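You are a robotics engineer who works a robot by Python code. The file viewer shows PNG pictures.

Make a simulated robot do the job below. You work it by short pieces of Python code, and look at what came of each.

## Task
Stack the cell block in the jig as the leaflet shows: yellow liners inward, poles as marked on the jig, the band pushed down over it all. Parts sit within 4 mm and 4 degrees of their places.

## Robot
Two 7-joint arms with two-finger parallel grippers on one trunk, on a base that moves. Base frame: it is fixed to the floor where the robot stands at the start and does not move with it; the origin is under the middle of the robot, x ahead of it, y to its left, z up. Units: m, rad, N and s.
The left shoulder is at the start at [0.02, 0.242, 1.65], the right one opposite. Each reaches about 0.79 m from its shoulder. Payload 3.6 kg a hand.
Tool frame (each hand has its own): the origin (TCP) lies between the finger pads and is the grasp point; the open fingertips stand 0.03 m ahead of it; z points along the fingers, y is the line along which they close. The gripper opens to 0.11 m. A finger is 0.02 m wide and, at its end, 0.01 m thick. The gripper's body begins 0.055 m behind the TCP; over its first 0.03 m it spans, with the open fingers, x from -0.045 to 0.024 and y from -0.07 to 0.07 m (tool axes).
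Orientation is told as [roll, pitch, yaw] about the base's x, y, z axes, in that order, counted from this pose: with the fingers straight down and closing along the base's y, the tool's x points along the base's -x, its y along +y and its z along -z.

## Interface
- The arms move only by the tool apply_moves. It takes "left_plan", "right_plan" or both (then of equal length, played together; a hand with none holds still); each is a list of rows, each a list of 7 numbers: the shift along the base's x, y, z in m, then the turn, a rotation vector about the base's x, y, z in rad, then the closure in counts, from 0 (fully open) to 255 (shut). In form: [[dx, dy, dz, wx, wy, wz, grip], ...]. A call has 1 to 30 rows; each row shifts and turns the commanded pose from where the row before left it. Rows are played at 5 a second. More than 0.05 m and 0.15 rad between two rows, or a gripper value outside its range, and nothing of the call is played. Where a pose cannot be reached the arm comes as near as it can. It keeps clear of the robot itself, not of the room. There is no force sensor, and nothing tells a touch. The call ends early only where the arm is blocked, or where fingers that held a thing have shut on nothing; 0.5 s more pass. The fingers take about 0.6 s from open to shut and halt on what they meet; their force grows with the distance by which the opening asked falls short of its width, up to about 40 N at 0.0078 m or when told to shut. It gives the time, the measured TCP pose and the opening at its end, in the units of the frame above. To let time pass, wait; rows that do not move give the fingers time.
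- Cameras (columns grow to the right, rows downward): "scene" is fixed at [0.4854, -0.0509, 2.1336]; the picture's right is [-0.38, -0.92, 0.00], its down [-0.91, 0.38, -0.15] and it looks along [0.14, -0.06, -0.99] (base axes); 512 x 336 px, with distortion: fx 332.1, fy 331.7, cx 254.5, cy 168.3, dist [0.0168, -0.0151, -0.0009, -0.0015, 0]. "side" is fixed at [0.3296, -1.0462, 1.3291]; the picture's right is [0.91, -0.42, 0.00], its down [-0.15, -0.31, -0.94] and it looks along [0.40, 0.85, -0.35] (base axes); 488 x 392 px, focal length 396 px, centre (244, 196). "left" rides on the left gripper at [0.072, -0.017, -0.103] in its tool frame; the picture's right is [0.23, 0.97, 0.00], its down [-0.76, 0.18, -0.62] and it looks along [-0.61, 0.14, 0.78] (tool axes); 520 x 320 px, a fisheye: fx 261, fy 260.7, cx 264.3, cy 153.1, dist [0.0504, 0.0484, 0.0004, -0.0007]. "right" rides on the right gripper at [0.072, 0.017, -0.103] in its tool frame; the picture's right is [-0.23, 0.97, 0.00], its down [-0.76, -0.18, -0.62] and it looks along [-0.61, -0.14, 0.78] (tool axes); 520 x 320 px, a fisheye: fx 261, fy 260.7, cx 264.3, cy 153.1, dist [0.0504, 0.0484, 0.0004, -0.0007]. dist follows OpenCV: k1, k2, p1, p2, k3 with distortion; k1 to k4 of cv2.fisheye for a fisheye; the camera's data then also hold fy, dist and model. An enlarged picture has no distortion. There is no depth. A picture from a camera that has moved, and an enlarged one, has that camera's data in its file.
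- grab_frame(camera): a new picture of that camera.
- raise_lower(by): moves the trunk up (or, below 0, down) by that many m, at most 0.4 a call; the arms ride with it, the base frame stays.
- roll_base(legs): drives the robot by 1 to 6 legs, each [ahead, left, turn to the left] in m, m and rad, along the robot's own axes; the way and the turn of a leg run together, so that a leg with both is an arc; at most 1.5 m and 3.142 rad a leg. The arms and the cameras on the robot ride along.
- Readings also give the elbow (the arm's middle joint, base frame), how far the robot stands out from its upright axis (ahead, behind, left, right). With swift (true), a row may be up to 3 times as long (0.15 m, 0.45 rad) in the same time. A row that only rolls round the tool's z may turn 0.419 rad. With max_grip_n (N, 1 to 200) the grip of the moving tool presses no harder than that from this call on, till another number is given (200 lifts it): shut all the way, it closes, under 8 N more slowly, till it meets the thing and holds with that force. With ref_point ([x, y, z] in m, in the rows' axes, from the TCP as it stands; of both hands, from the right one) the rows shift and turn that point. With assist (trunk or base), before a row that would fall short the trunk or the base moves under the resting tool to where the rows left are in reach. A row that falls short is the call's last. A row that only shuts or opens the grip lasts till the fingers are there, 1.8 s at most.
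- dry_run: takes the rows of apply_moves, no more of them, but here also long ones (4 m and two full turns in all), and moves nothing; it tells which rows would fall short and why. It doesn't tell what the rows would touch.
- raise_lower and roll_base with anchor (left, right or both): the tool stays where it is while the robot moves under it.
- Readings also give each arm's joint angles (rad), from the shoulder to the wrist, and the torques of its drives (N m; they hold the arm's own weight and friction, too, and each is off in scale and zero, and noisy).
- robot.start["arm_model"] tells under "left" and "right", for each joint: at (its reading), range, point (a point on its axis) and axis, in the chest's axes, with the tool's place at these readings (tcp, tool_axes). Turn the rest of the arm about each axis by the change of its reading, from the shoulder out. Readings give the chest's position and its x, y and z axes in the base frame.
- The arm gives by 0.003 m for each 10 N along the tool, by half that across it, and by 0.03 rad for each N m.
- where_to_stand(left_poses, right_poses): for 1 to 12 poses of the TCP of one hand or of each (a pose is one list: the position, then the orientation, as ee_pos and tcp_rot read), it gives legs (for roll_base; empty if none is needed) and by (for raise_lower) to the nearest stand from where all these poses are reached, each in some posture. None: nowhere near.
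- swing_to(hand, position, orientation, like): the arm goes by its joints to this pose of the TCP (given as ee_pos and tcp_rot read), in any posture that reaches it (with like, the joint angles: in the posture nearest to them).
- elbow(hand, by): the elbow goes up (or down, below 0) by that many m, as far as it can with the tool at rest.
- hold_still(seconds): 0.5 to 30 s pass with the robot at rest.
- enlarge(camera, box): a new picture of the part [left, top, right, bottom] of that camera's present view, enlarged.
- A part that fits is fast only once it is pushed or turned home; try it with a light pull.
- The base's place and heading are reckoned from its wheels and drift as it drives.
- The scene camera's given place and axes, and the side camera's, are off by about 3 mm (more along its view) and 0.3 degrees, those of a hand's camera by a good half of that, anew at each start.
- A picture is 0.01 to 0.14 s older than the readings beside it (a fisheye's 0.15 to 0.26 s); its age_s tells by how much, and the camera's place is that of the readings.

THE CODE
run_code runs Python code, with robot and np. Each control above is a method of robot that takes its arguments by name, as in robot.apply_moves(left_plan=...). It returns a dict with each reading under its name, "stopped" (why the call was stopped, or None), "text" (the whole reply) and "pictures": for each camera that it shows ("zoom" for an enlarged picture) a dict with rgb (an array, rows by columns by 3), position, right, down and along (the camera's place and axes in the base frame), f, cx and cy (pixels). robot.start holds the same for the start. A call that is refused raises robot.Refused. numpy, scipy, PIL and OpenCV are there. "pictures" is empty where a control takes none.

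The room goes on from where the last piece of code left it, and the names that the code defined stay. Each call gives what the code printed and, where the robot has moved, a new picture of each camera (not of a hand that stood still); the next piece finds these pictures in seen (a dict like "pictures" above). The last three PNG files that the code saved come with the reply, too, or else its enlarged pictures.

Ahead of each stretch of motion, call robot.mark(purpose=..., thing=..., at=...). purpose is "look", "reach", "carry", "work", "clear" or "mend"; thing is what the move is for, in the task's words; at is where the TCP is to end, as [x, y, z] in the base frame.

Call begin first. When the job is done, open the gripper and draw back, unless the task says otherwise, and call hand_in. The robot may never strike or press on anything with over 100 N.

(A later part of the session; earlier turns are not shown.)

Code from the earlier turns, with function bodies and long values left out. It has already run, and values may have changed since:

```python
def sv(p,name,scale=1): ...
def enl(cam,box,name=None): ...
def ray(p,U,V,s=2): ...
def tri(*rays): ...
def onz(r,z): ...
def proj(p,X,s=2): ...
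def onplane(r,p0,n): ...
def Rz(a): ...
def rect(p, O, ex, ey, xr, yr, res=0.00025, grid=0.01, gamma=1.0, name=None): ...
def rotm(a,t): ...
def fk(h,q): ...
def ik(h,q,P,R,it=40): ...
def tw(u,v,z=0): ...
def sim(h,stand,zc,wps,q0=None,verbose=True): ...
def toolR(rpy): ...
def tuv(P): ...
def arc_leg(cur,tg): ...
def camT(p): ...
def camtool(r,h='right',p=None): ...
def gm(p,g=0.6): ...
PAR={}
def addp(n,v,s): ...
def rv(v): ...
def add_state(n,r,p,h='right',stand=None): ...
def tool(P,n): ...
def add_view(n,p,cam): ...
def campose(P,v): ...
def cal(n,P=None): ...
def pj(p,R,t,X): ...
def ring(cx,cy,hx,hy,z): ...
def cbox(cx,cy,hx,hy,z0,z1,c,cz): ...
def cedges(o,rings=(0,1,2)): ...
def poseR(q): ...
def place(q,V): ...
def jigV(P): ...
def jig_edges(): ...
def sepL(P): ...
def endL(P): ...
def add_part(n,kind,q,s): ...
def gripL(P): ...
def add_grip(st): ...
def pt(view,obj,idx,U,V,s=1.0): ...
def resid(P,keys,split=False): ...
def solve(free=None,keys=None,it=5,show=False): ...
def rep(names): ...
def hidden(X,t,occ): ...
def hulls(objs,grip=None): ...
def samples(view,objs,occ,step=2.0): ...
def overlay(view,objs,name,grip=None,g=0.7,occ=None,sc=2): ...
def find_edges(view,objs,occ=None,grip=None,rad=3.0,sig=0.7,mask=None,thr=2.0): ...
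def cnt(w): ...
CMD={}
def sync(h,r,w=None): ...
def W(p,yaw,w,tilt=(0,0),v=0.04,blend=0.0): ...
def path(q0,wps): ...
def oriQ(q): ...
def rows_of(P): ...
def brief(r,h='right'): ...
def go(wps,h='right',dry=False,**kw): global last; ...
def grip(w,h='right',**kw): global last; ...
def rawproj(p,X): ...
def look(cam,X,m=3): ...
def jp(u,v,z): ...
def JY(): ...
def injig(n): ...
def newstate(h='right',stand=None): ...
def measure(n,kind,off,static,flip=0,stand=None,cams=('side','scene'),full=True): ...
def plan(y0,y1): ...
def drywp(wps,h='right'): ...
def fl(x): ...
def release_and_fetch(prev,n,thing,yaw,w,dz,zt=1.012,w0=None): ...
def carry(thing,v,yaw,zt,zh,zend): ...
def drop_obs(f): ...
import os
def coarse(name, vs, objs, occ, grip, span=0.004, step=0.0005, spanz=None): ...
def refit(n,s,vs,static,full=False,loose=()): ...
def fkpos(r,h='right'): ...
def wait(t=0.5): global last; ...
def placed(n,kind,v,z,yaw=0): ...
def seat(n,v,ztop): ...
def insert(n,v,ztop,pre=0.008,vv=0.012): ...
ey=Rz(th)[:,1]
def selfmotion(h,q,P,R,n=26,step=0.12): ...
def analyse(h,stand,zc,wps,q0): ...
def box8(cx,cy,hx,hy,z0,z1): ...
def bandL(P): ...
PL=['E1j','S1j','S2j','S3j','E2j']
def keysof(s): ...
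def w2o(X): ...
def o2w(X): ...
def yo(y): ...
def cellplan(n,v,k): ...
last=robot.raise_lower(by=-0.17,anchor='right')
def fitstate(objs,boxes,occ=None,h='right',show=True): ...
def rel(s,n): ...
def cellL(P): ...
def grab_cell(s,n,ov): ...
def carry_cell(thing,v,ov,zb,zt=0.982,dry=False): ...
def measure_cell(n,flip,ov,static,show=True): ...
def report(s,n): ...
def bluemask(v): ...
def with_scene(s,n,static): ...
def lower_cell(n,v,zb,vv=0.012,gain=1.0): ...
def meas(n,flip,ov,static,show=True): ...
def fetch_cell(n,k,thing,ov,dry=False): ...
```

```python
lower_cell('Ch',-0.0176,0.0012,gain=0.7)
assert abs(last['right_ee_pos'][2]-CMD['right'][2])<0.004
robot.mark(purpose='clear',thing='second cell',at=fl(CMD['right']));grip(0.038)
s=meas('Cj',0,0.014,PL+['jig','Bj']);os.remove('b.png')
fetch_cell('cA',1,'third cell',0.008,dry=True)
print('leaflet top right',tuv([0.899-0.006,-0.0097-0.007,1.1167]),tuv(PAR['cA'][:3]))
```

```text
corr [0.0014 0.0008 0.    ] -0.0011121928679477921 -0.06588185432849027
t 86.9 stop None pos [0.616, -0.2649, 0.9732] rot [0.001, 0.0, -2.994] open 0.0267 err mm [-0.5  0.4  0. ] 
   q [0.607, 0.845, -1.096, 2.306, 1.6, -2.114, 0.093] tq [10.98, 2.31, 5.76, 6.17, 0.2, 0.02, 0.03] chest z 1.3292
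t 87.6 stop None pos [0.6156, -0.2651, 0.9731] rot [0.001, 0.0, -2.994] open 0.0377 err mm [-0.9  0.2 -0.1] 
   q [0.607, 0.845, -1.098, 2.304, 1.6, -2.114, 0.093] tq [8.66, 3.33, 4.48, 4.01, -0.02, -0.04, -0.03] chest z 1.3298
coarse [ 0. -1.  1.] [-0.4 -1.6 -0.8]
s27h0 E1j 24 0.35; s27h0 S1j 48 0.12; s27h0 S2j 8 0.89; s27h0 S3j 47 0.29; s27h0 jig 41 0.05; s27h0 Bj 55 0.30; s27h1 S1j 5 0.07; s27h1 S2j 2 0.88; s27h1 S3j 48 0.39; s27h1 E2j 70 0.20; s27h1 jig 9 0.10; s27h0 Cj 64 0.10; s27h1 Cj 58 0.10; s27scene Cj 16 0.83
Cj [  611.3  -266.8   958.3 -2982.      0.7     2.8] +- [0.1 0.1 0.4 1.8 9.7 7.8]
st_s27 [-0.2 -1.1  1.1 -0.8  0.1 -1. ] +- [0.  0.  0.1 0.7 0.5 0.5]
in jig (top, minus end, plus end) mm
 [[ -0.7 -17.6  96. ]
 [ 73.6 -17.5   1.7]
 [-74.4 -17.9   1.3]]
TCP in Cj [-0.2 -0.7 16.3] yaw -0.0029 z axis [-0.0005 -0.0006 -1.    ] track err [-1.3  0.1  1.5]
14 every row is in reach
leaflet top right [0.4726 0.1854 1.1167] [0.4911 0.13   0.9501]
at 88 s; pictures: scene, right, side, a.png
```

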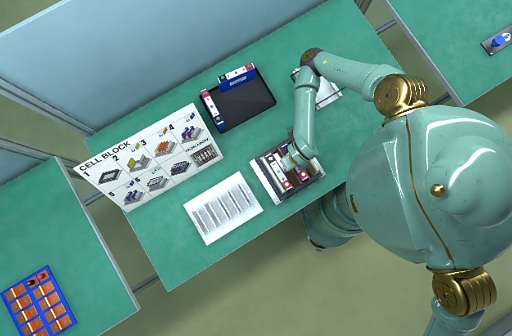

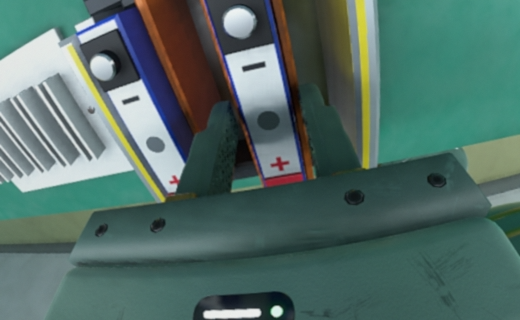

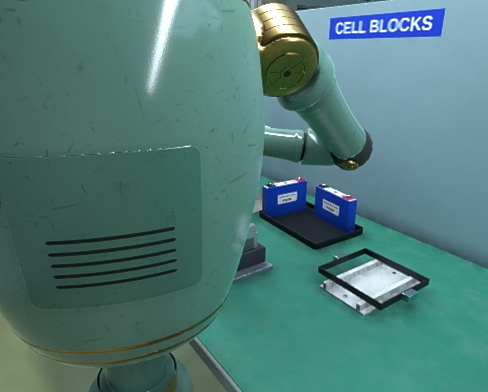

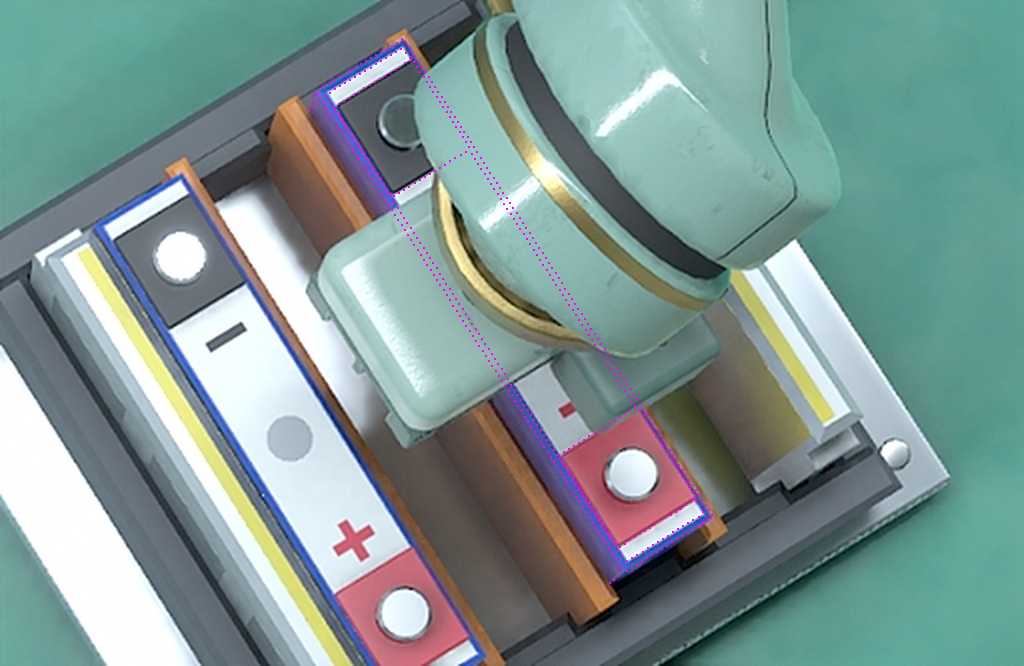

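```python
A=enl('scene',[180,82,245,165]);sv(A,'a.png',2)
B=enl('side',[240,110,321,175]);sv(B,'b.png',2)
R,t=tool(PAR,'s2');q=cal('Sg2')
for uv in[(222,200),(590,215),(590,195),(226,290),(600,325)]:
    X=onplane(ray(q,*uv),t+0.024*R[:,0],R[:,0]);print(uv,(X-t)@R)
print(tuv(onz(ray(cal('H1a'),155,748),0.853)))
```

```text
(222, 200) [ 0.024   0.0516 -0.0958]
(590, 215) [ 0.024  -0.0566 -0.1011]
(590, 195) [ 0.024  -0.057  -0.1056]
(226, 290) [ 0.024   0.0532 -0.0745]
(600, 325) [ 0.024  -0.0571 -0.0763]
[0.324  0.1889 0.853 ]
at 88 s; pictures: a.png, b.png
```

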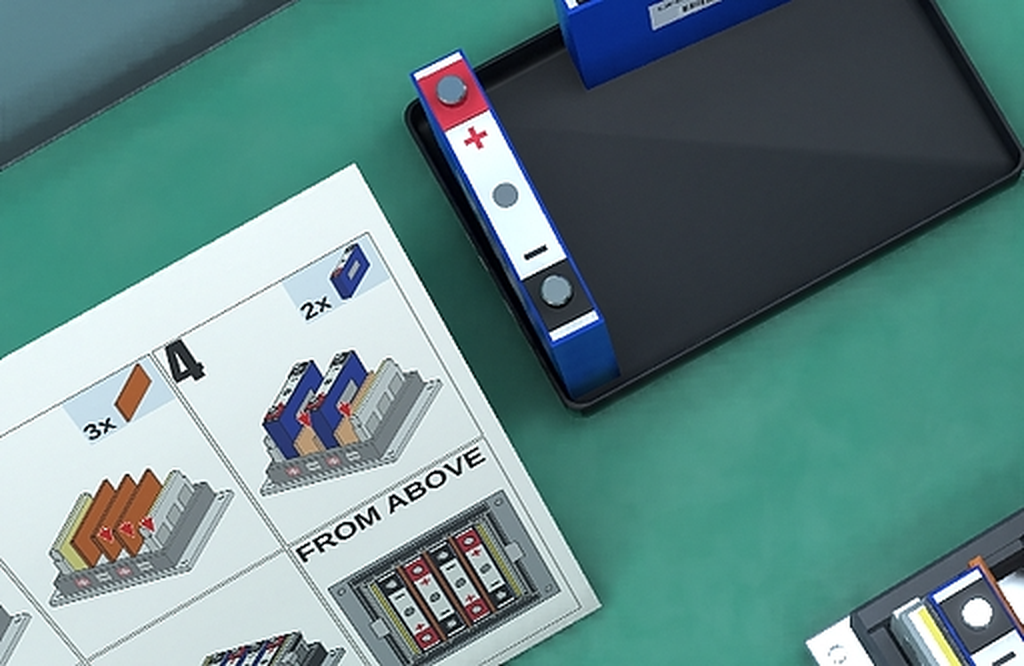

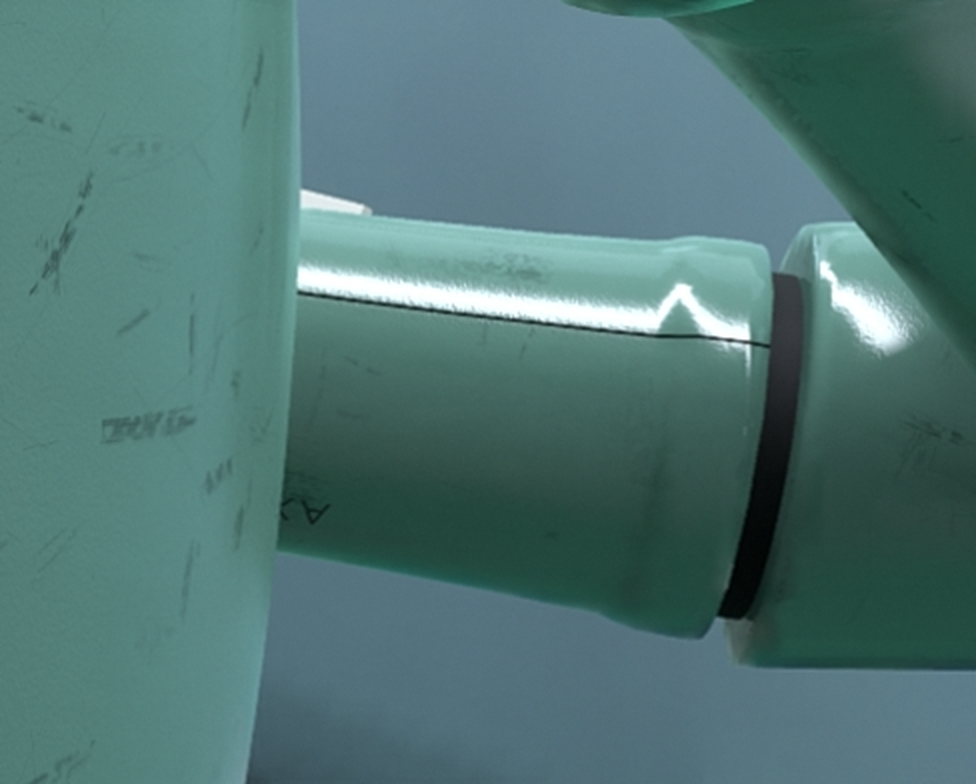

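```python
print(tuv(tri(ray(cal((A,'scene')),356,165),ray(cal((B,'side')),366,207))[0]))
c=CMD['right'].copy();e=w2o(PAR['cA']);y=yo(PAR['cA'][3])+np.pi;ov=0.008
wp=[W([c[0],c[1],1.025],c[3],0.038,blend=0.012),W([*(e-0.022*ey)[:2],1.014],y,0.062,v=0.045,blend=0.012),W([*(e-0.010*ey)[:2],0.984],y,0.062,v=0.012,blend=0.005),W(e+[0,0,0.03-ov],y,0.056,v=0.008)]
go(wp,dry=True)
robot.mark(purpose='reach',thing='third cell',at=fl(wp[-1]['q']));go(wp)
assert np.abs(np.array(last['right_ee_pos'])-CMD['right'][:3]).max()<0.004
grip(0);assert 0.024<last['right_opening']<0.029
s=fitstate(['cA','cD'],[[200,0,460,190]]);rel(s,'cA')
```

```text
[0.4733 0.1863 1.115 ]
15 every row is in reach
t 91.0 stop None pos [0.9265, -0.0706, 0.9732] rot [0.003, -0.003, -3.067] open 0.0563 err mm [0.6 0.4 1.1] 
   q [0.927, 0.75, -0.723, 0.948, 1.583, -1.861, -1.223] tq [15.55, 5.1, 4.55, 3.48, -0.14, -0.06, -0.05] chest z 1.3287
t 91.8 stop None pos [0.9264, -0.0709, 0.9728] rot [-0.002, -0.004, -3.063] open 0.0268 err mm [0.5 0.1 0.7] 
   q [0.92, 0.756, -0.719, 0.958, 1.583, -1.855, -1.227] tq [16.32, 4.76, 4.51, 3.75, 0.11, -0.09, 0.04] chest z 1.3287
[ 0.  -0.5  1. ] s28h0 cA 72 0.26; s28h0 cD 14 0.54
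st_s28 [-0.  -0.4  0.2 -0.4  0.6 -1.2] +- [0.  0.1 0.2 0.8 0.9 0.6]
TCP in cA [-0.   0.1 22.5] yaw 0.0001 z axis [-0.003   0.0015 -1.    ] track err [-0.   0.1  0.5]
at 92 s; pictures: scene, right, side, a.png
```

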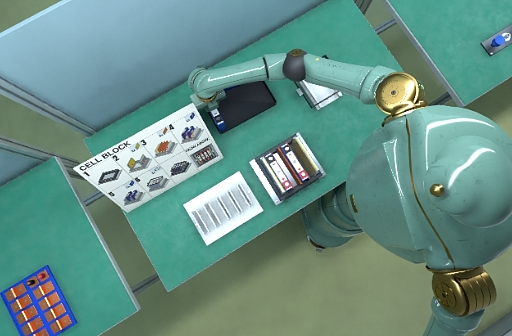

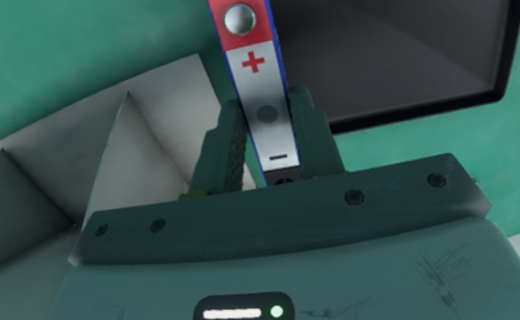

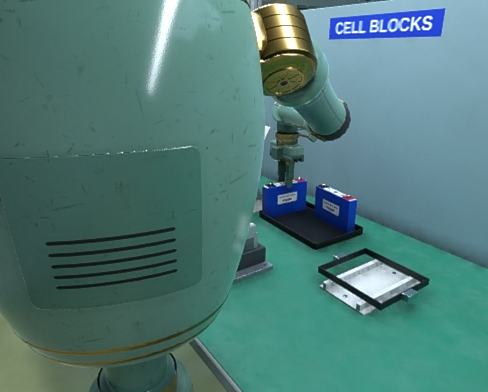

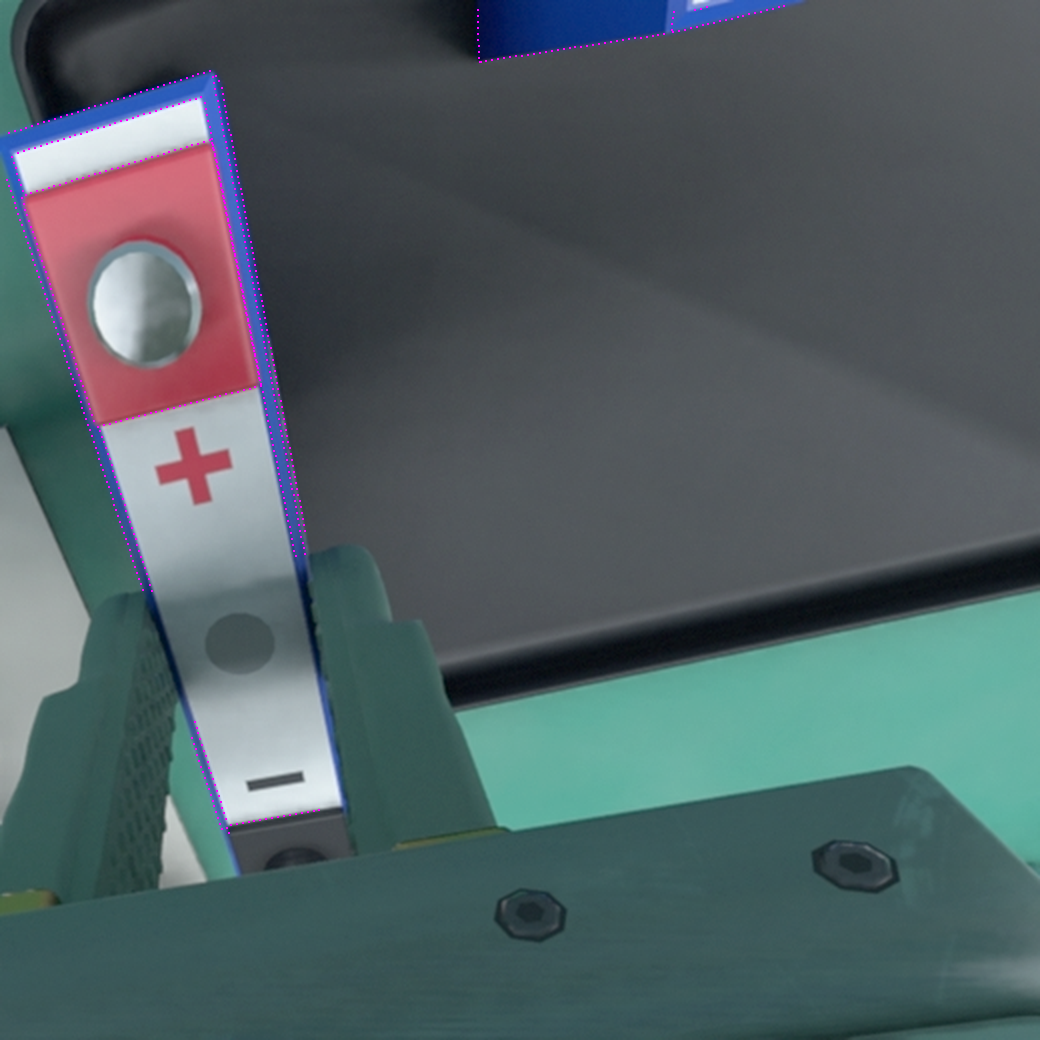

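```python
c=CMD['right'].copy();ov=0.0075;h=0.095+0.03-ov;t=w2o(jp(0,0.0168,0.085));yj=yo(JY())+np.pi;zt=0.987+h
p1=c[:3]-0.013*ey+[0,0,0.016];p2=c[:3]-0.024*ey
wp=[W(c[:3]+[0,0,0.005],c[3],0,v=0.006),W(p1,c[3],0,v=0.012,blend=0.004),W([p2[0],p2[1],zt],c[3],0,v=0.03,blend=0.02),W([t[0],t[1],zt],yj,0,v=0.035,blend=0.010),W(t+[0,0,h],yj,0,v=0.010)]
go(wp,dry=True)
robot.mark(purpose='carry',thing='third cell',at=fl([t[0],t[1],0.989]));go(wp);wait()
s=meas('Ah',np.pi,ov,PL+['jig','Bj','Cj'])
```

```text
20 every row is in reach
t 96.4 stop None pos [0.6116, -0.2309, 1.0654] rot [-0.002, -0.003, -2.995] open 0.0268 err mm [0.8 0.8 0.6] 
   q [1.005, 0.833, -1.178, 2.33, 2.011, -2.225, 0.29] tq [12.92, 1.74, 7.54, 3.57, -0.09, 0.0, -0.04] chest z 1.3291
coarse [-0.5 -0.5  0.5] [-0.8 -0.8  0. ]
s29h0 E1j 34 0.39; s29h0 S1j 1 0.26; s29h0 S2j 28 0.41; s29h0 jig 18 0.28; s29h0 Bj 14 0.25; s29h0 Cj 21 0.46; s29h1 E1j 17 0.45; s29h1 S1j 1 0.30; s29h1 S2j 30 0.31; s29h1 S3j 10 0.33; s29h1 E2j 61 0.16; s29h1 jig 16 0.41; s29h1 Bj 7 0.30; s29h1 Cj 50 0.44; s29h0 Ah 64 0.15; s29h1 Ah 62 0.12; s29scene Ah 32 0.40
Ah [ 606.  -232.3 1043.1  155.    -1.4    0.2] +- [0.1 0.1 0.2 1.5 1.7 2.3]
st_s29 [-0.7 -0.8  0.2 -0.2 -0.6  0.2] +- [0.1 0.1 0.1 0.7 0.6 0.5]
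in jig (top, minus end, plus end) mm
 [[ -0.5  17.2 180.8]
 [-74.5  17.2  86.3]
 [ 73.4  16.9  86.3]]
TCP in Ah [ 0.  -0.  22.6] yaw 0.0017 z axis [-0.0018  0.0014 -1.    ] track err [-0.6  0.3  0.9]
at 97 s; pictures: scene, right, side, a.png, b.png
```

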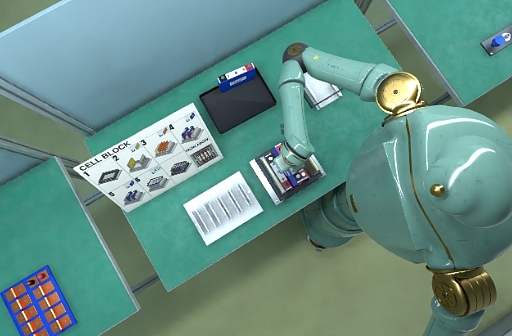

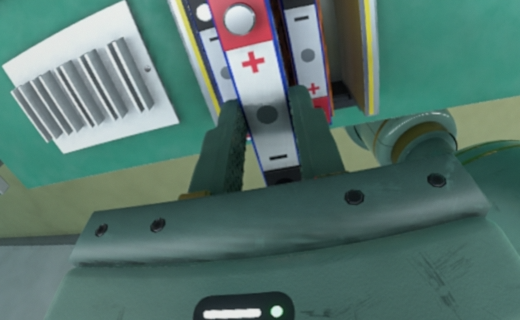

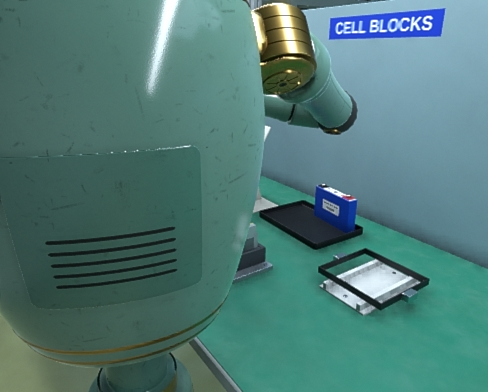

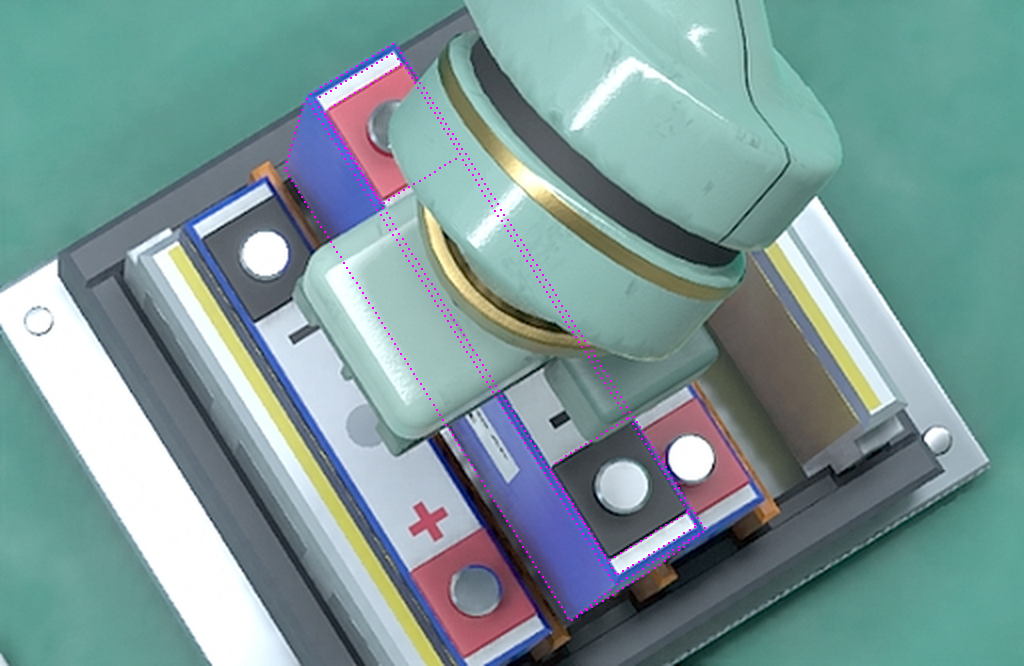

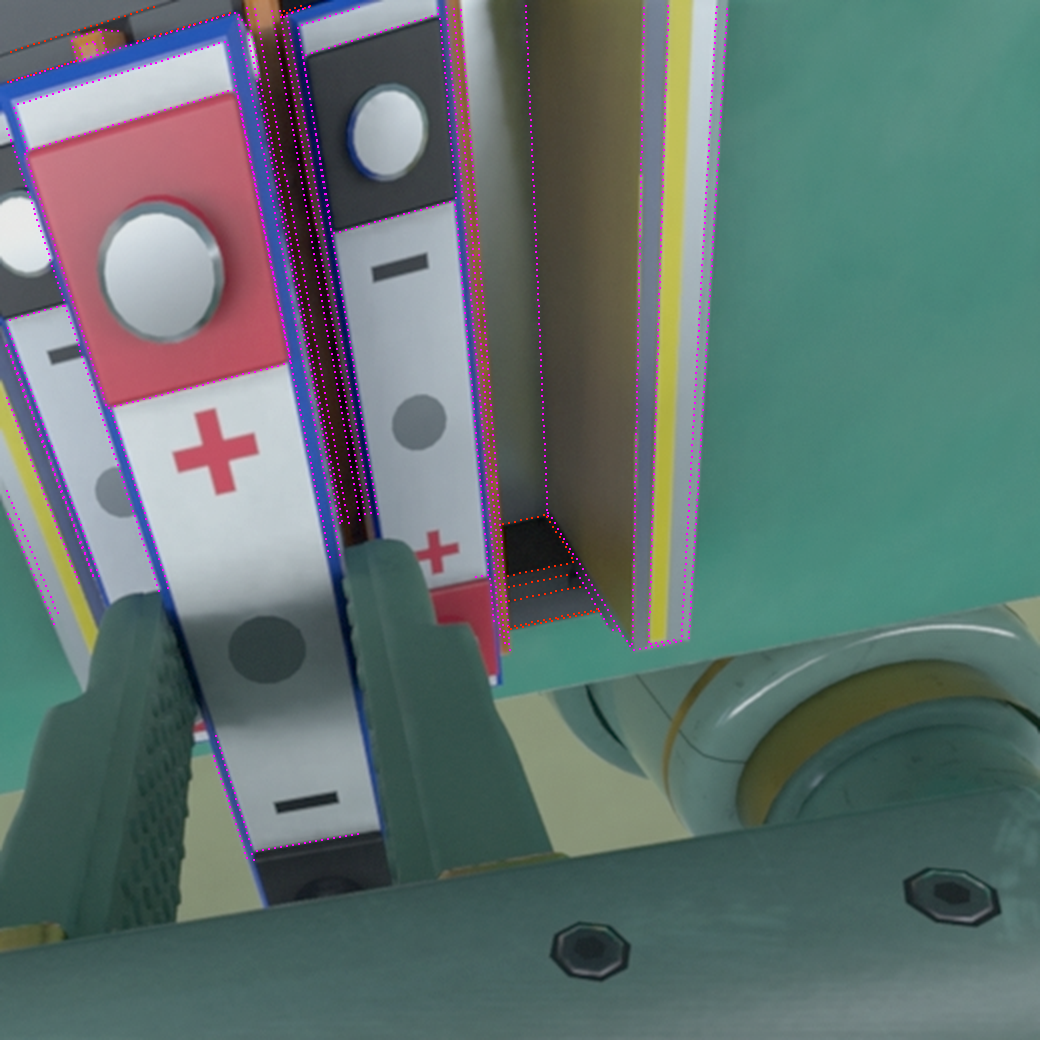

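```python
lower_cell('Ah',0.017,0.0105,gain=0.8,vv=0.010)
assert abs(last['right_ee_pos'][2]-CMD['right'][2])<0.004
s=meas('Ah',np.pi,ov,PL+['jig','Bj','Cj']);assert injig('Ah')[0,2]<0.108
robot.mark(purpose='clear',thing='third cell',at=fl(CMD['right']));grip(0.038);wait()
s=meas('Aj',np.pi,-0.0015,PL+['jig','Bj','Cj']);os.remove('a.png')
fetch_cell('cD',1,'fourth cell',0.008,dry=True)
```

```text
corr [0.0005 0.     0.    ] 0.0013221031065568933 -0.07576823432699437
t 99.6 stop None pos [0.6106, -0.2289, 0.9896] rot [0.002, -0.003, -2.994] open 0.0268 err mm [-0.6  2.8  0.5] 
   q [0.726, 0.791, -1.11, 2.218, 1.702, -2.143, 0.091] tq [13.2, 1.58, 7.19, 4.77, -0.42, -0.25, 0.0] chest z 1.3289
coarse [ 0.5 -1.   1. ] [ 0.  -1.2  0. ]
s30h0 E1j 48 0.34; s30h0 S1j 6 0.74; s30h0 S2j 29 0.58; s30h0 jig 25 0.30; s30h0 Bj 47 0.23; s30h0 Cj 13 0.25; s30h1 S1j 4 0.44; s30h1 S2j 30 0.51; s30h1 E2j 78 0.32; s30h1 jig 18 0.26; s30h1 Bj 14 0.44; s30h1 Cj 48 0.43; s30h0 Ah 82 0.12; s30h1 Ah 77 0.14; s30scene Ah 23 0.75
Ah [ 607.2 -231.1  968.1  155.8   -2.8    0.5] +- [0.  0.1 0.2 1.6 2.4 4.4]
st_s30 [ 0.2 -1.1  0.9 -0.5 -0.1 -0.6] +- [0.  0.  0.1 0.7 0.5 0.4]
in jig (top, minus end, plus end) mm
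 [[  0.8  18.2 105.8]
 [-73.2  18.   11.3]
 [ 74.8  17.9  11.2]]
TCP in Ah [ 0.1  0.  22.6] yaw 0.0013 z axis [-0.0022 -0.0027 -1.    ] track err [0.2 1.6 1.6]
t 100.4 stop None pos [0.6119, -0.2291, 0.9901] rot [0.0, -0.003, -2.994] open 0.0376 err mm [0.7 2.6 1. ] 
   q [0.726, 0.789, -1.108, 2.215, 1.7, -2.142, 0.089] tq [9.68, 2.6, 4.95, 4.0, -0.11, -0.03, 0.0] chest z 1.329
coarse [-0.5 -0.5 -0.5] [-1.2 -1.6  0.4]
s31h0 E1j 46 0.39; s31h0 S1j 4 0.84; s31h0 S2j 30 0.51; s31h0 jig 22 0.37; s31h0 Bj 51 0.33; s31h0 Cj 12 0.22; s31h1 S1j 3 0.45; s31h1 S2j 32 0.44; s31h1 E2j 78 0.37; s31h1 jig 11 0.38; s31h1 Bj 15 0.50; s31h1 Cj 46 0.31; s31h0 Aj 70 0.08; s31h1 Aj 71 0.09; s31scene Aj 16 0.60
Aj [ 606.4 -231.6  958.8  158.3   -1.1   -5.1] +- [0.1 0.1 0.2 1.7 9.5 5. ]
st_s31 [-0.5 -0.6 -0.2  0.2  0.1 -0.4] +- [0.  0.  0.1 0.7 0.6 0.4]
in jig (top, minus end, plus end) mm
 [[ -0.1  17.9  96.4]
 [-73.6  17.7   1.5]
 [ 74.4  17.9   2.3]]
TCP in Aj [ 1.2  0.7 30.9] yaw -0.001 z axis [-0.0024 -0.0023 -1.    ] track err [0.2 2.  0.6]
17 every row is in reach
at 101 s; pictures: scene, right, side, b.png
```

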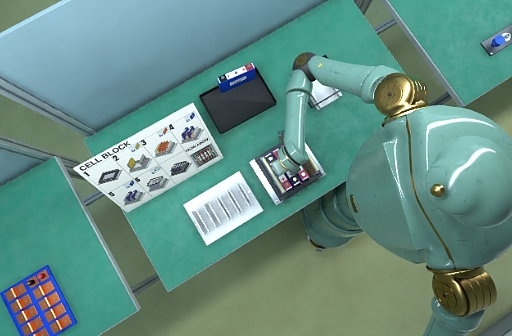

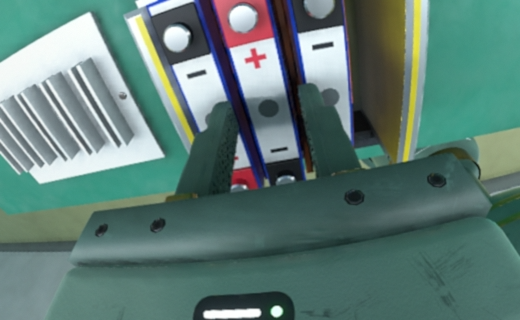

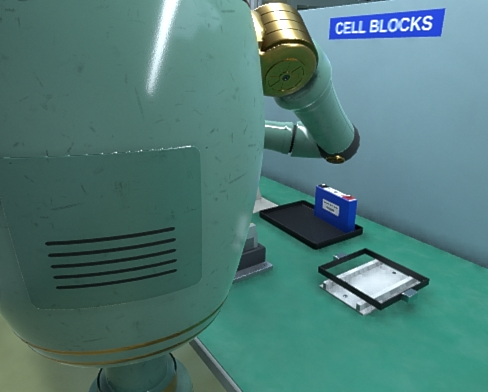

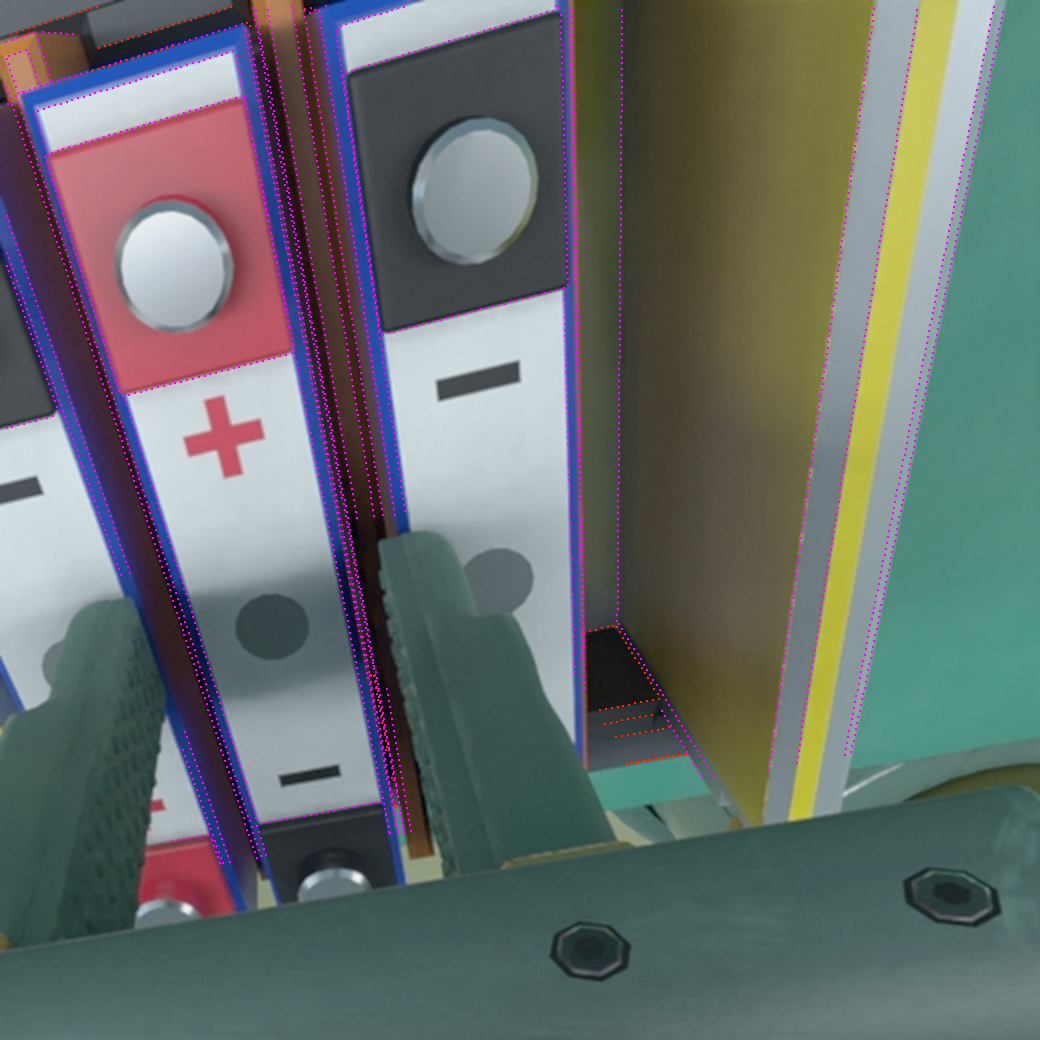

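```python
fetch_cell('cD',1,'fourth cell',0.0085)
grip(0);assert 0.024<last['right_opening']<0.029
s=fitstate(['cD'],[[200,0,460,190]],show=False);rel(s,'cD')
ov=0.03-(tool(PAR,s)[1][2]-PAR['cD'][2]);print(ov);assert ov>0.006
t=w2o(jp(0,-0.0513,0))
robot.mark(purpose='carry',thing='fourth cell',at=fl([t[0],t[1],0.99]))
z0=last['right_ee_pos'][2]
last=robot.raise_lower(by=0.13);CMD['right'][2]+=0.13;brief(last);print(last['text'])
c=CMD['right'].copy();t=w2o(jp(0,-0.0513,0.104));h=0.095+0.03-ov
wp=[W([t[0],t[1],c[2]],yj,0,v=0.035,blend=0.010),W(t+[0,0,h],yj,0,v=0.010)]
go(wp,dry=True)
```

```text
t 104.8 stop None pos [1.0138, -0.2026, 0.9736] rot [0.001, 0.0, 1.609] open 0.0376 err mm [2.1 1.6 2. ] 
   q [0.693, 1.213, -0.826, 1.234, 1.822, -1.599, 0.209] tq [9.84, 10.57, 6.08, 1.63, -0.14, 0.05, 0.02] chest z 1.3289
t 105.3 stop None pos [1.0137, -0.2025, 0.9733] rot [0.001, 0.0, 1.609] open 0.0266 err mm [2.  1.7 1.7] 
   q [0.695, 1.211, -0.827, 1.234, 1.82, -1.6, 0.209] tq [10.64, 10.24, 6.04, 1.56, -0.13, -0.01, 0.05] chest z 1.3287
[-2.  -1.   1.5] s32h0 cD 62 0.25
st_s32 [-1.8 -1.   0.6  0.1 -0.6 -0.5] +- [0.1 0.  0.2 1.  1.  0.9]
TCP in cD [-1.  -0.1 23.9] yaw 0.0043 z axis [ 0.0007 -0.0002 -1.    ] track err [-0.2  1.   2.4]
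0.006131153953594065
t 107.5 stop None pos [1.0138, -0.203, 1.1002] rot [0.003, 0.002, 1.609] open 0.0266 err mm [ 2.1  1.2 -1.4] 
   q [0.632, 1.129, -0.709, 1.162, 1.765, -1.676, 0.204] tq [14.49, 12.69, 8.07, 2.93, 0.04, -0.15, 0.01] chest z 1.459
time: 107.5
left_ee_pos: [-0.0588, -0.0415, 1.022]
left_tcp_rot: [-0.001, 0.002, 1.408]
left_opening: 0.11
left_joint angles: [0.363, 0.962, -0.496, 1.271, 1.522, -1.616, 0.499]
left_joint torques: [9.71, 10.66, 6.44, 3.19, 0.22, -0.2, -0.08]
left_elbow: [-0.0828, -0.3161, 1.2901]
right_ee_pos: [1.0138, -0.203, 1.1002]
right_tcp_rot: [0.003, 0.002, 1.609]
right_opening: 0.0266
right_joint angles: [0.632, 1.129, -0.709, 1.162, 1.765, -1.676, 0.204]
right_joint torques: [14.49, 12.69, 8.07, 2.93, 0.04, -0.15, 0.01]
right_elbow: [0.9091, -0.4666, 1.3512]
trunk travel left (down, up): [-0.573, 0.19]
robot x, y, heading: [0.382, -0.5135, 1.408]
stands out: [0.462, 0.327, 0.579, 0.633]
chest position: [0.3824, -0.5055, 1.459]
chest axes: [[0.1634, 0.9865, -0.0118], [-0.9866, 0.1634, 0.0007], [0.0026, 0.0115, 0.9999]]
14 every row is in reach
at 108 s; pictures: scene, right, left, side, 281_zoom.png
```

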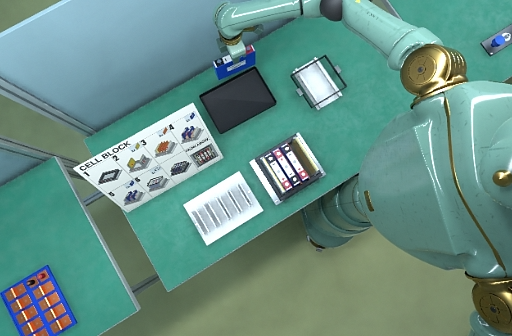

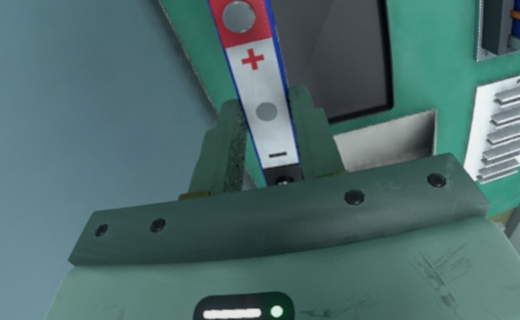

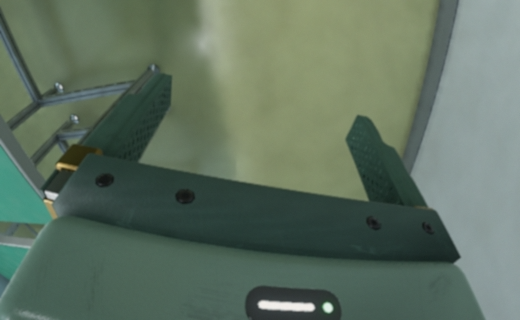

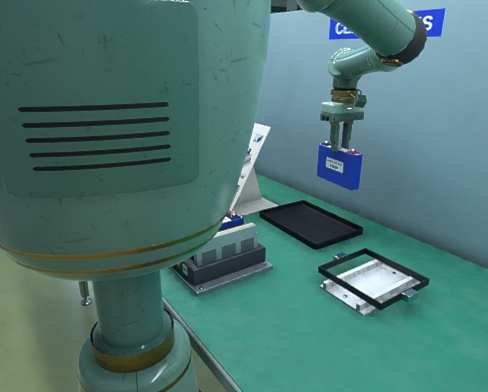

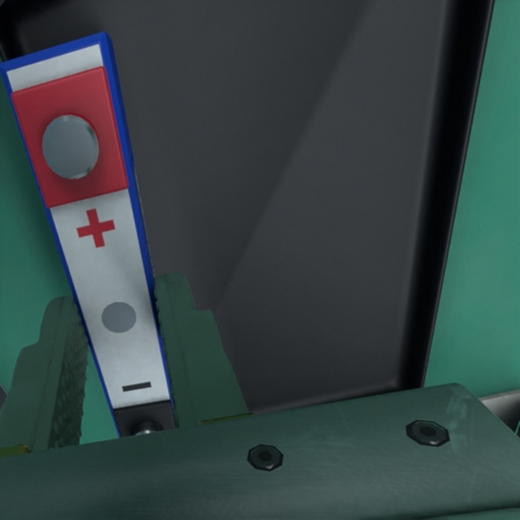

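```python
wp=[W([t[0],t[1],c[2]+0.004],yj,0,v=0.035,blend=0.010),W(t+[0,0,h+0.001],yj,0,v=0.010)]
go(wp);wait()
s=meas('Dh',np.pi,ov,PL+['jig','Bj','Cj','Aj'])
```

```text
t 110.8 stop None pos [0.6206, -0.2981, 1.0873] rot [-0.001, 0.002, -2.997] open 0.0266 err mm [-0.1  1.   1.1] 
   q [0.45, 0.88, -1.063, 2.327, 1.491, -2.059, 0.033] tq [9.11, 2.78, 5.84, 5.96, -0.15, -0.06, -0.06] chest z 1.4617
coarse [ 0.  -0.5  1. ] [ 1.2 -0.4  0.8]
s33h0 E1j 18 0.25; s33h0 S1j 4 0.25; s33h0 S2j 2 0.45; s33h0 E2j 40 0.14; s33h0 jig 35 0.25; s33h0 Bj 41 0.65; s33h0 Cj 9 0.21; s33h0 Aj 41 0.68; s33h1 E2j 43 0.15; s33h1 jig 23 0.16; s33h1 Bj 1 1.35; s33h1 Cj 6 0.05; s33h1 Aj 15 0.55; s33h0 Dh 70 0.10; s33h1 Dh 68 0.10; s33scene Dh 33 0.24
Dh [ 618.5 -299.  1064.   153.    -9.8    1.2] +- [0.1 0.1 0.2 1.4 1.6 2.9]
st_s33 [-0.1 -0.5  0.8  0.1 -0.6  0.4] +- [0.1 0.1 0.2 0.8 0.6 0.5]
in jig (top, minus end, plus end) mm
 [[  1.3 -50.5 201.7]
 [-72.7 -51.2 107.3]
 [ 75.2 -51.8 107.1]]
TCP in Dh [-1.2 -0.3 24. ] yaw 0.0026 z axis [ 0.0015  0.0007 -1.    ] track err [0.1 0.8 1.8]
at 111 s; pictures: scene, right, side, a.png, b.png
```

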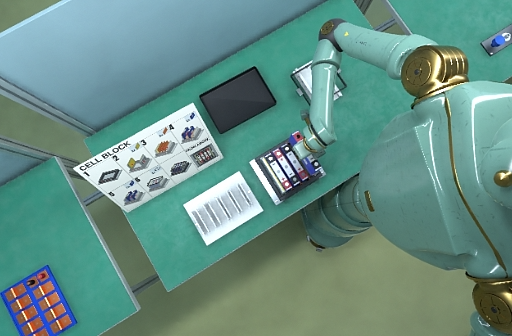

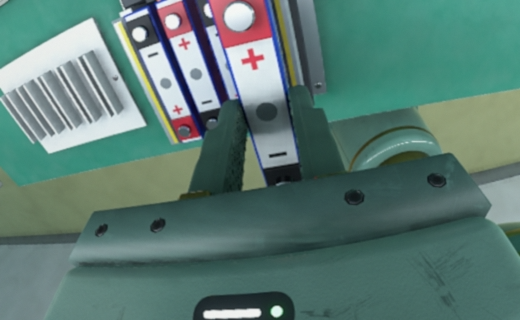

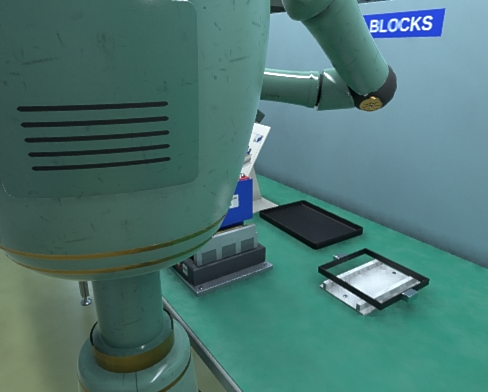

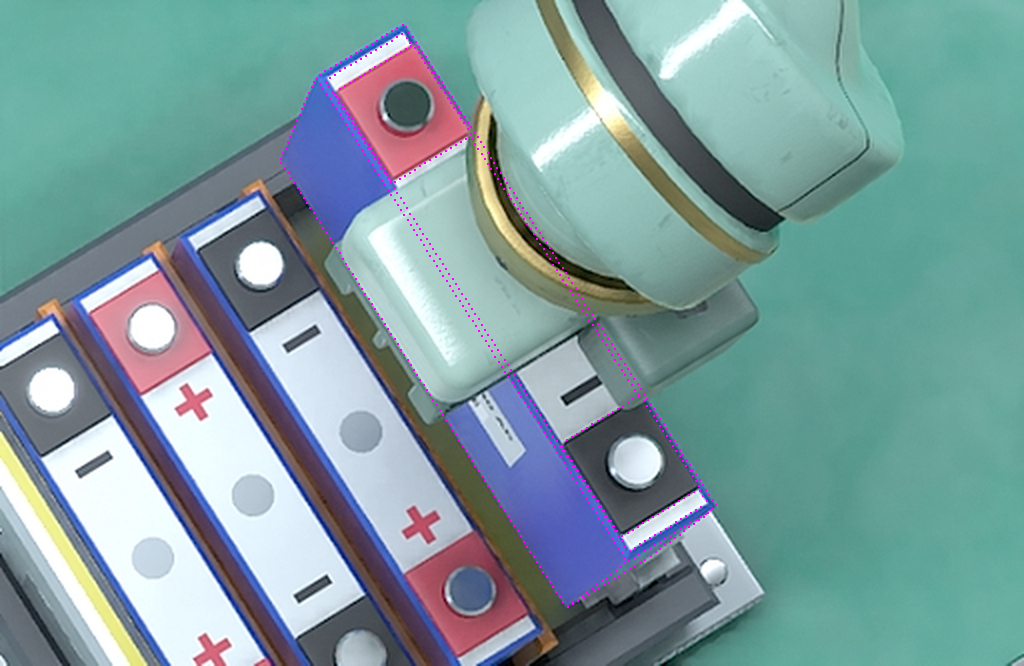

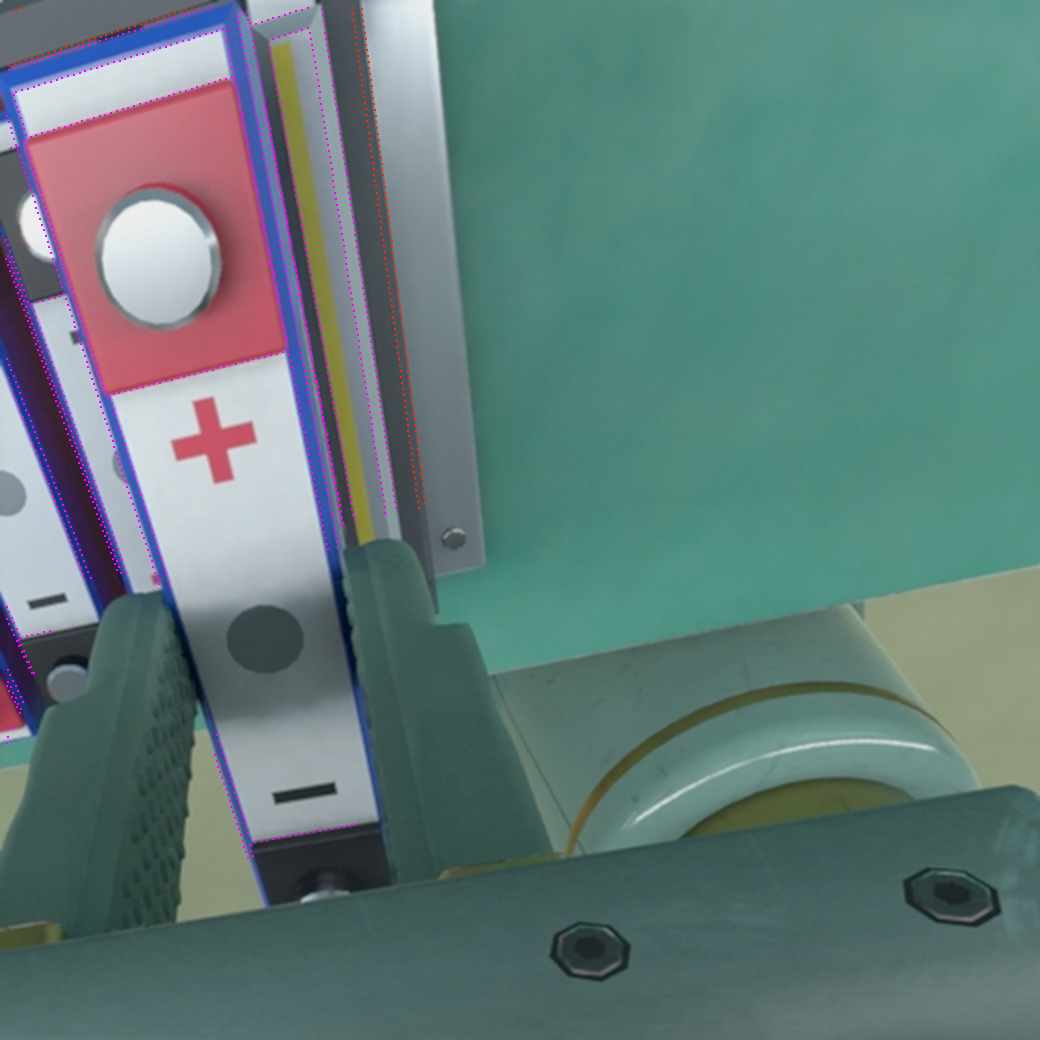

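```python
lower_cell('Dh',-0.0516,0.066,gain=0.7,vv=0.010);wait()
s=meas('Dh',np.pi,ov,PL+['jig','Bj','Cj','Aj'])
X=injig('Dh');assert abs(X[1,2]-0.066)<0.003 and abs(X[2,2]-0.066)<0.003
lower_cell('Dh',-0.0516,0.010,gain=0.7,vv=0.012);wait()
s=meas('Dh',np.pi,ov,PL+['jig','Bj','Cj','Aj']);assert injig('Dh')[0,2]<0.108
robot.mark(purpose='clear',thing='fourth cell',at=fl(CMD['right']));grip(0.038);wait()
s=meas('Dj',np.pi,-0.002,PL+['jig','Bj','Cj','Aj']);os.remove('b.png')
```

```text
corr [-0.0008 -0.0002  0.    ] 0.0027694381399457676 -0.04115866719265092
t 112.6 stop None pos [0.6222, -0.2972, 1.0447] rot [-0.003, 0.002, -2.995] open 0.0266 err mm [ 2.3  2.1 -0.3] 
   q [0.367, 0.853, -1.07, 2.22, 1.321, -1.927, -0.101] tq [9.48, 3.12, 5.21, 7.17, 0.05, -0.12, 0.04] chest z 1.4617
coarse [ 0.  -1.   0.5] [ 1.2 -0.8  0.4]
s34h0 E1j 21 0.27; s34h0 S1j 5 0.13; s34h0 S2j 7 0.59; s34h0 E2j 38 0.18; s34h0 jig 41 0.22; s34h0 Bj 56 0.78; s34h0 Cj 22 0.28; s34h0 Aj 46 0.55; s34h1 E2j 44 0.23; s34h1 jig 27 0.16; s34h1 Cj 17 0.14; s34h1 Aj 9 1.30; s34h0 Dh 75 0.12; s34h1 Dh 76 0.13; s34scene Dh 26 0.33
Dh [ 619.5 -299.  1022.   155.2   -7.9    2.7] +- [0.1 0.1 0.2 1.7 5.2 2.2]
st_s34 [ 0.1 -1.   1.  -0.9  0.4  1.4] +- [0.1 0.1 0.1 0.8 0.6 0.4]
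in jig (top, minus end, plus end) mm
 [[  2.4 -50.7 159.7]
 [-71.9 -51.3  65.4]
 [ 76.1 -51.6  65. ]]
TCP in Dh [-1.1 -0.2 24. ] yaw 0.0007 z axis [ 0.0008  0.0016 -1.    ] track err [2.  0.9 1. ]
corr [-0.0014 -0.0003  0.    ] 0.0012192603271009793 -0.05515525620868549
t 114.7 stop None pos [0.6199, -0.2979, 0.9918] rot [-0.002, 0.001, -2.988] open 0.0266 err mm [1.5 1.7 1.9] 
   q [0.3, 0.794, -1.1, 2.058, 1.143, -1.756, -0.248] tq [9.37, 3.34, 5.05, 7.26, 0.06, -0.14, -0.06] chest z 1.4617
coarse [ 0.  -1.5 -0.5] [ 1.2 -1.2 -0.8]
s35h0 E1j 29 0.51; s35h0 S1j 6 0.65; s35h0 S2j 7 0.61; s35h0 S3j 8 0.63; s35h0 E2j 31 0.20; s35h0 jig 35 0.14; s35h0 Bj 45 0.48; s35h0 Cj 52 0.29; s35h0 Aj 65 0.40; s35h1 S3j 4 0.82; s35h1 E2j 40 0.16; s35h1 jig 27 0.30; s35h1 Cj 12 0.41; s35h0 Dh 76 0.12; s35h1 Dh 76 0.12; s35scene Dh 21 0.41
Dh [ 616.9 -299.7  966.8  162.2   -4.9    0.8] +- [0.  0.1 0.2 1.7 3.5 4.3]
st_s35 [ 0.1 -1.6 -0.5 -0.6  0.5  0.7] +- [0.  0.  0.1 0.7 0.5 0.4]
in jig (top, minus end, plus end) mm
 [[ -0.3 -51.  104.4]
 [-74.4 -51.9  10. ]
 [ 73.5 -51.1   9.9]]
TCP in Dh [-1.1 -0.2 24. ] yaw 0.0025 z axis [-0.0005  0.0028 -1.    ] track err [0.9 0.5 0.9]
t 115.8 stop None pos [0.6197, -0.2975, 0.9922] rot [-0.004, -0.001, -2.988] open 0.0374 err mm [1.3 2.1 2.3] 
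   q [0.302, 0.794, -1.1, 2.056, 1.145, -1.754, -0.25] tq [7.14, 3.67, 3.6, 5.07, -0.07, -0.07, 0.01] chest z 1.4604
coarse [ 0.  -1.5  0. ] [ 1.6 -2.  -0.8]
s36h0 E1j 29 0.44; s36h0 S1j 6 0.25; s36h0 S2j 7 0.11; s36h0 S3j 8 1.06; s36h0 E2j 35 0.31; s36h0 jig 34 0.17; s36h0 Bj 44 0.55; s36h0 Cj 57 0.26; s36h0 Aj 59 0.32; s36h1 S3j 5 1.21; s36h1 E2j 47 0.19; s36h1 jig 24 0.16; s36h1 Cj 15 1.24; s36h0 Dj 61 0.14; s36h1 Dj 63 0.11; s36scene Dj 19 0.73
Dj [ 617.2 -300.   958.4  160.1   -3.3   -1.1] +- [0.1 0.1 0.2 1.7 9.5 4.9]
st_s36 [ 0.  -1.7 -0.1  0.9  0.9  0.6] +- [0.  0.  0.1 0.7 0.5 0.4]
in jig (top, minus end, plus end) mm
 [[ -0.1 -51.4  96.1]
 [-74.  -51.9   1.5]
 [ 74.  -51.5   1.7]]
TCP in Dj [-1.2  0.3 32.3] yaw 0.0046 z axis [-0.0007  0.0031 -1.    ] track err [0.9 0.6 0.9]
at 116 s; pictures: scene, right, side, a.png
```

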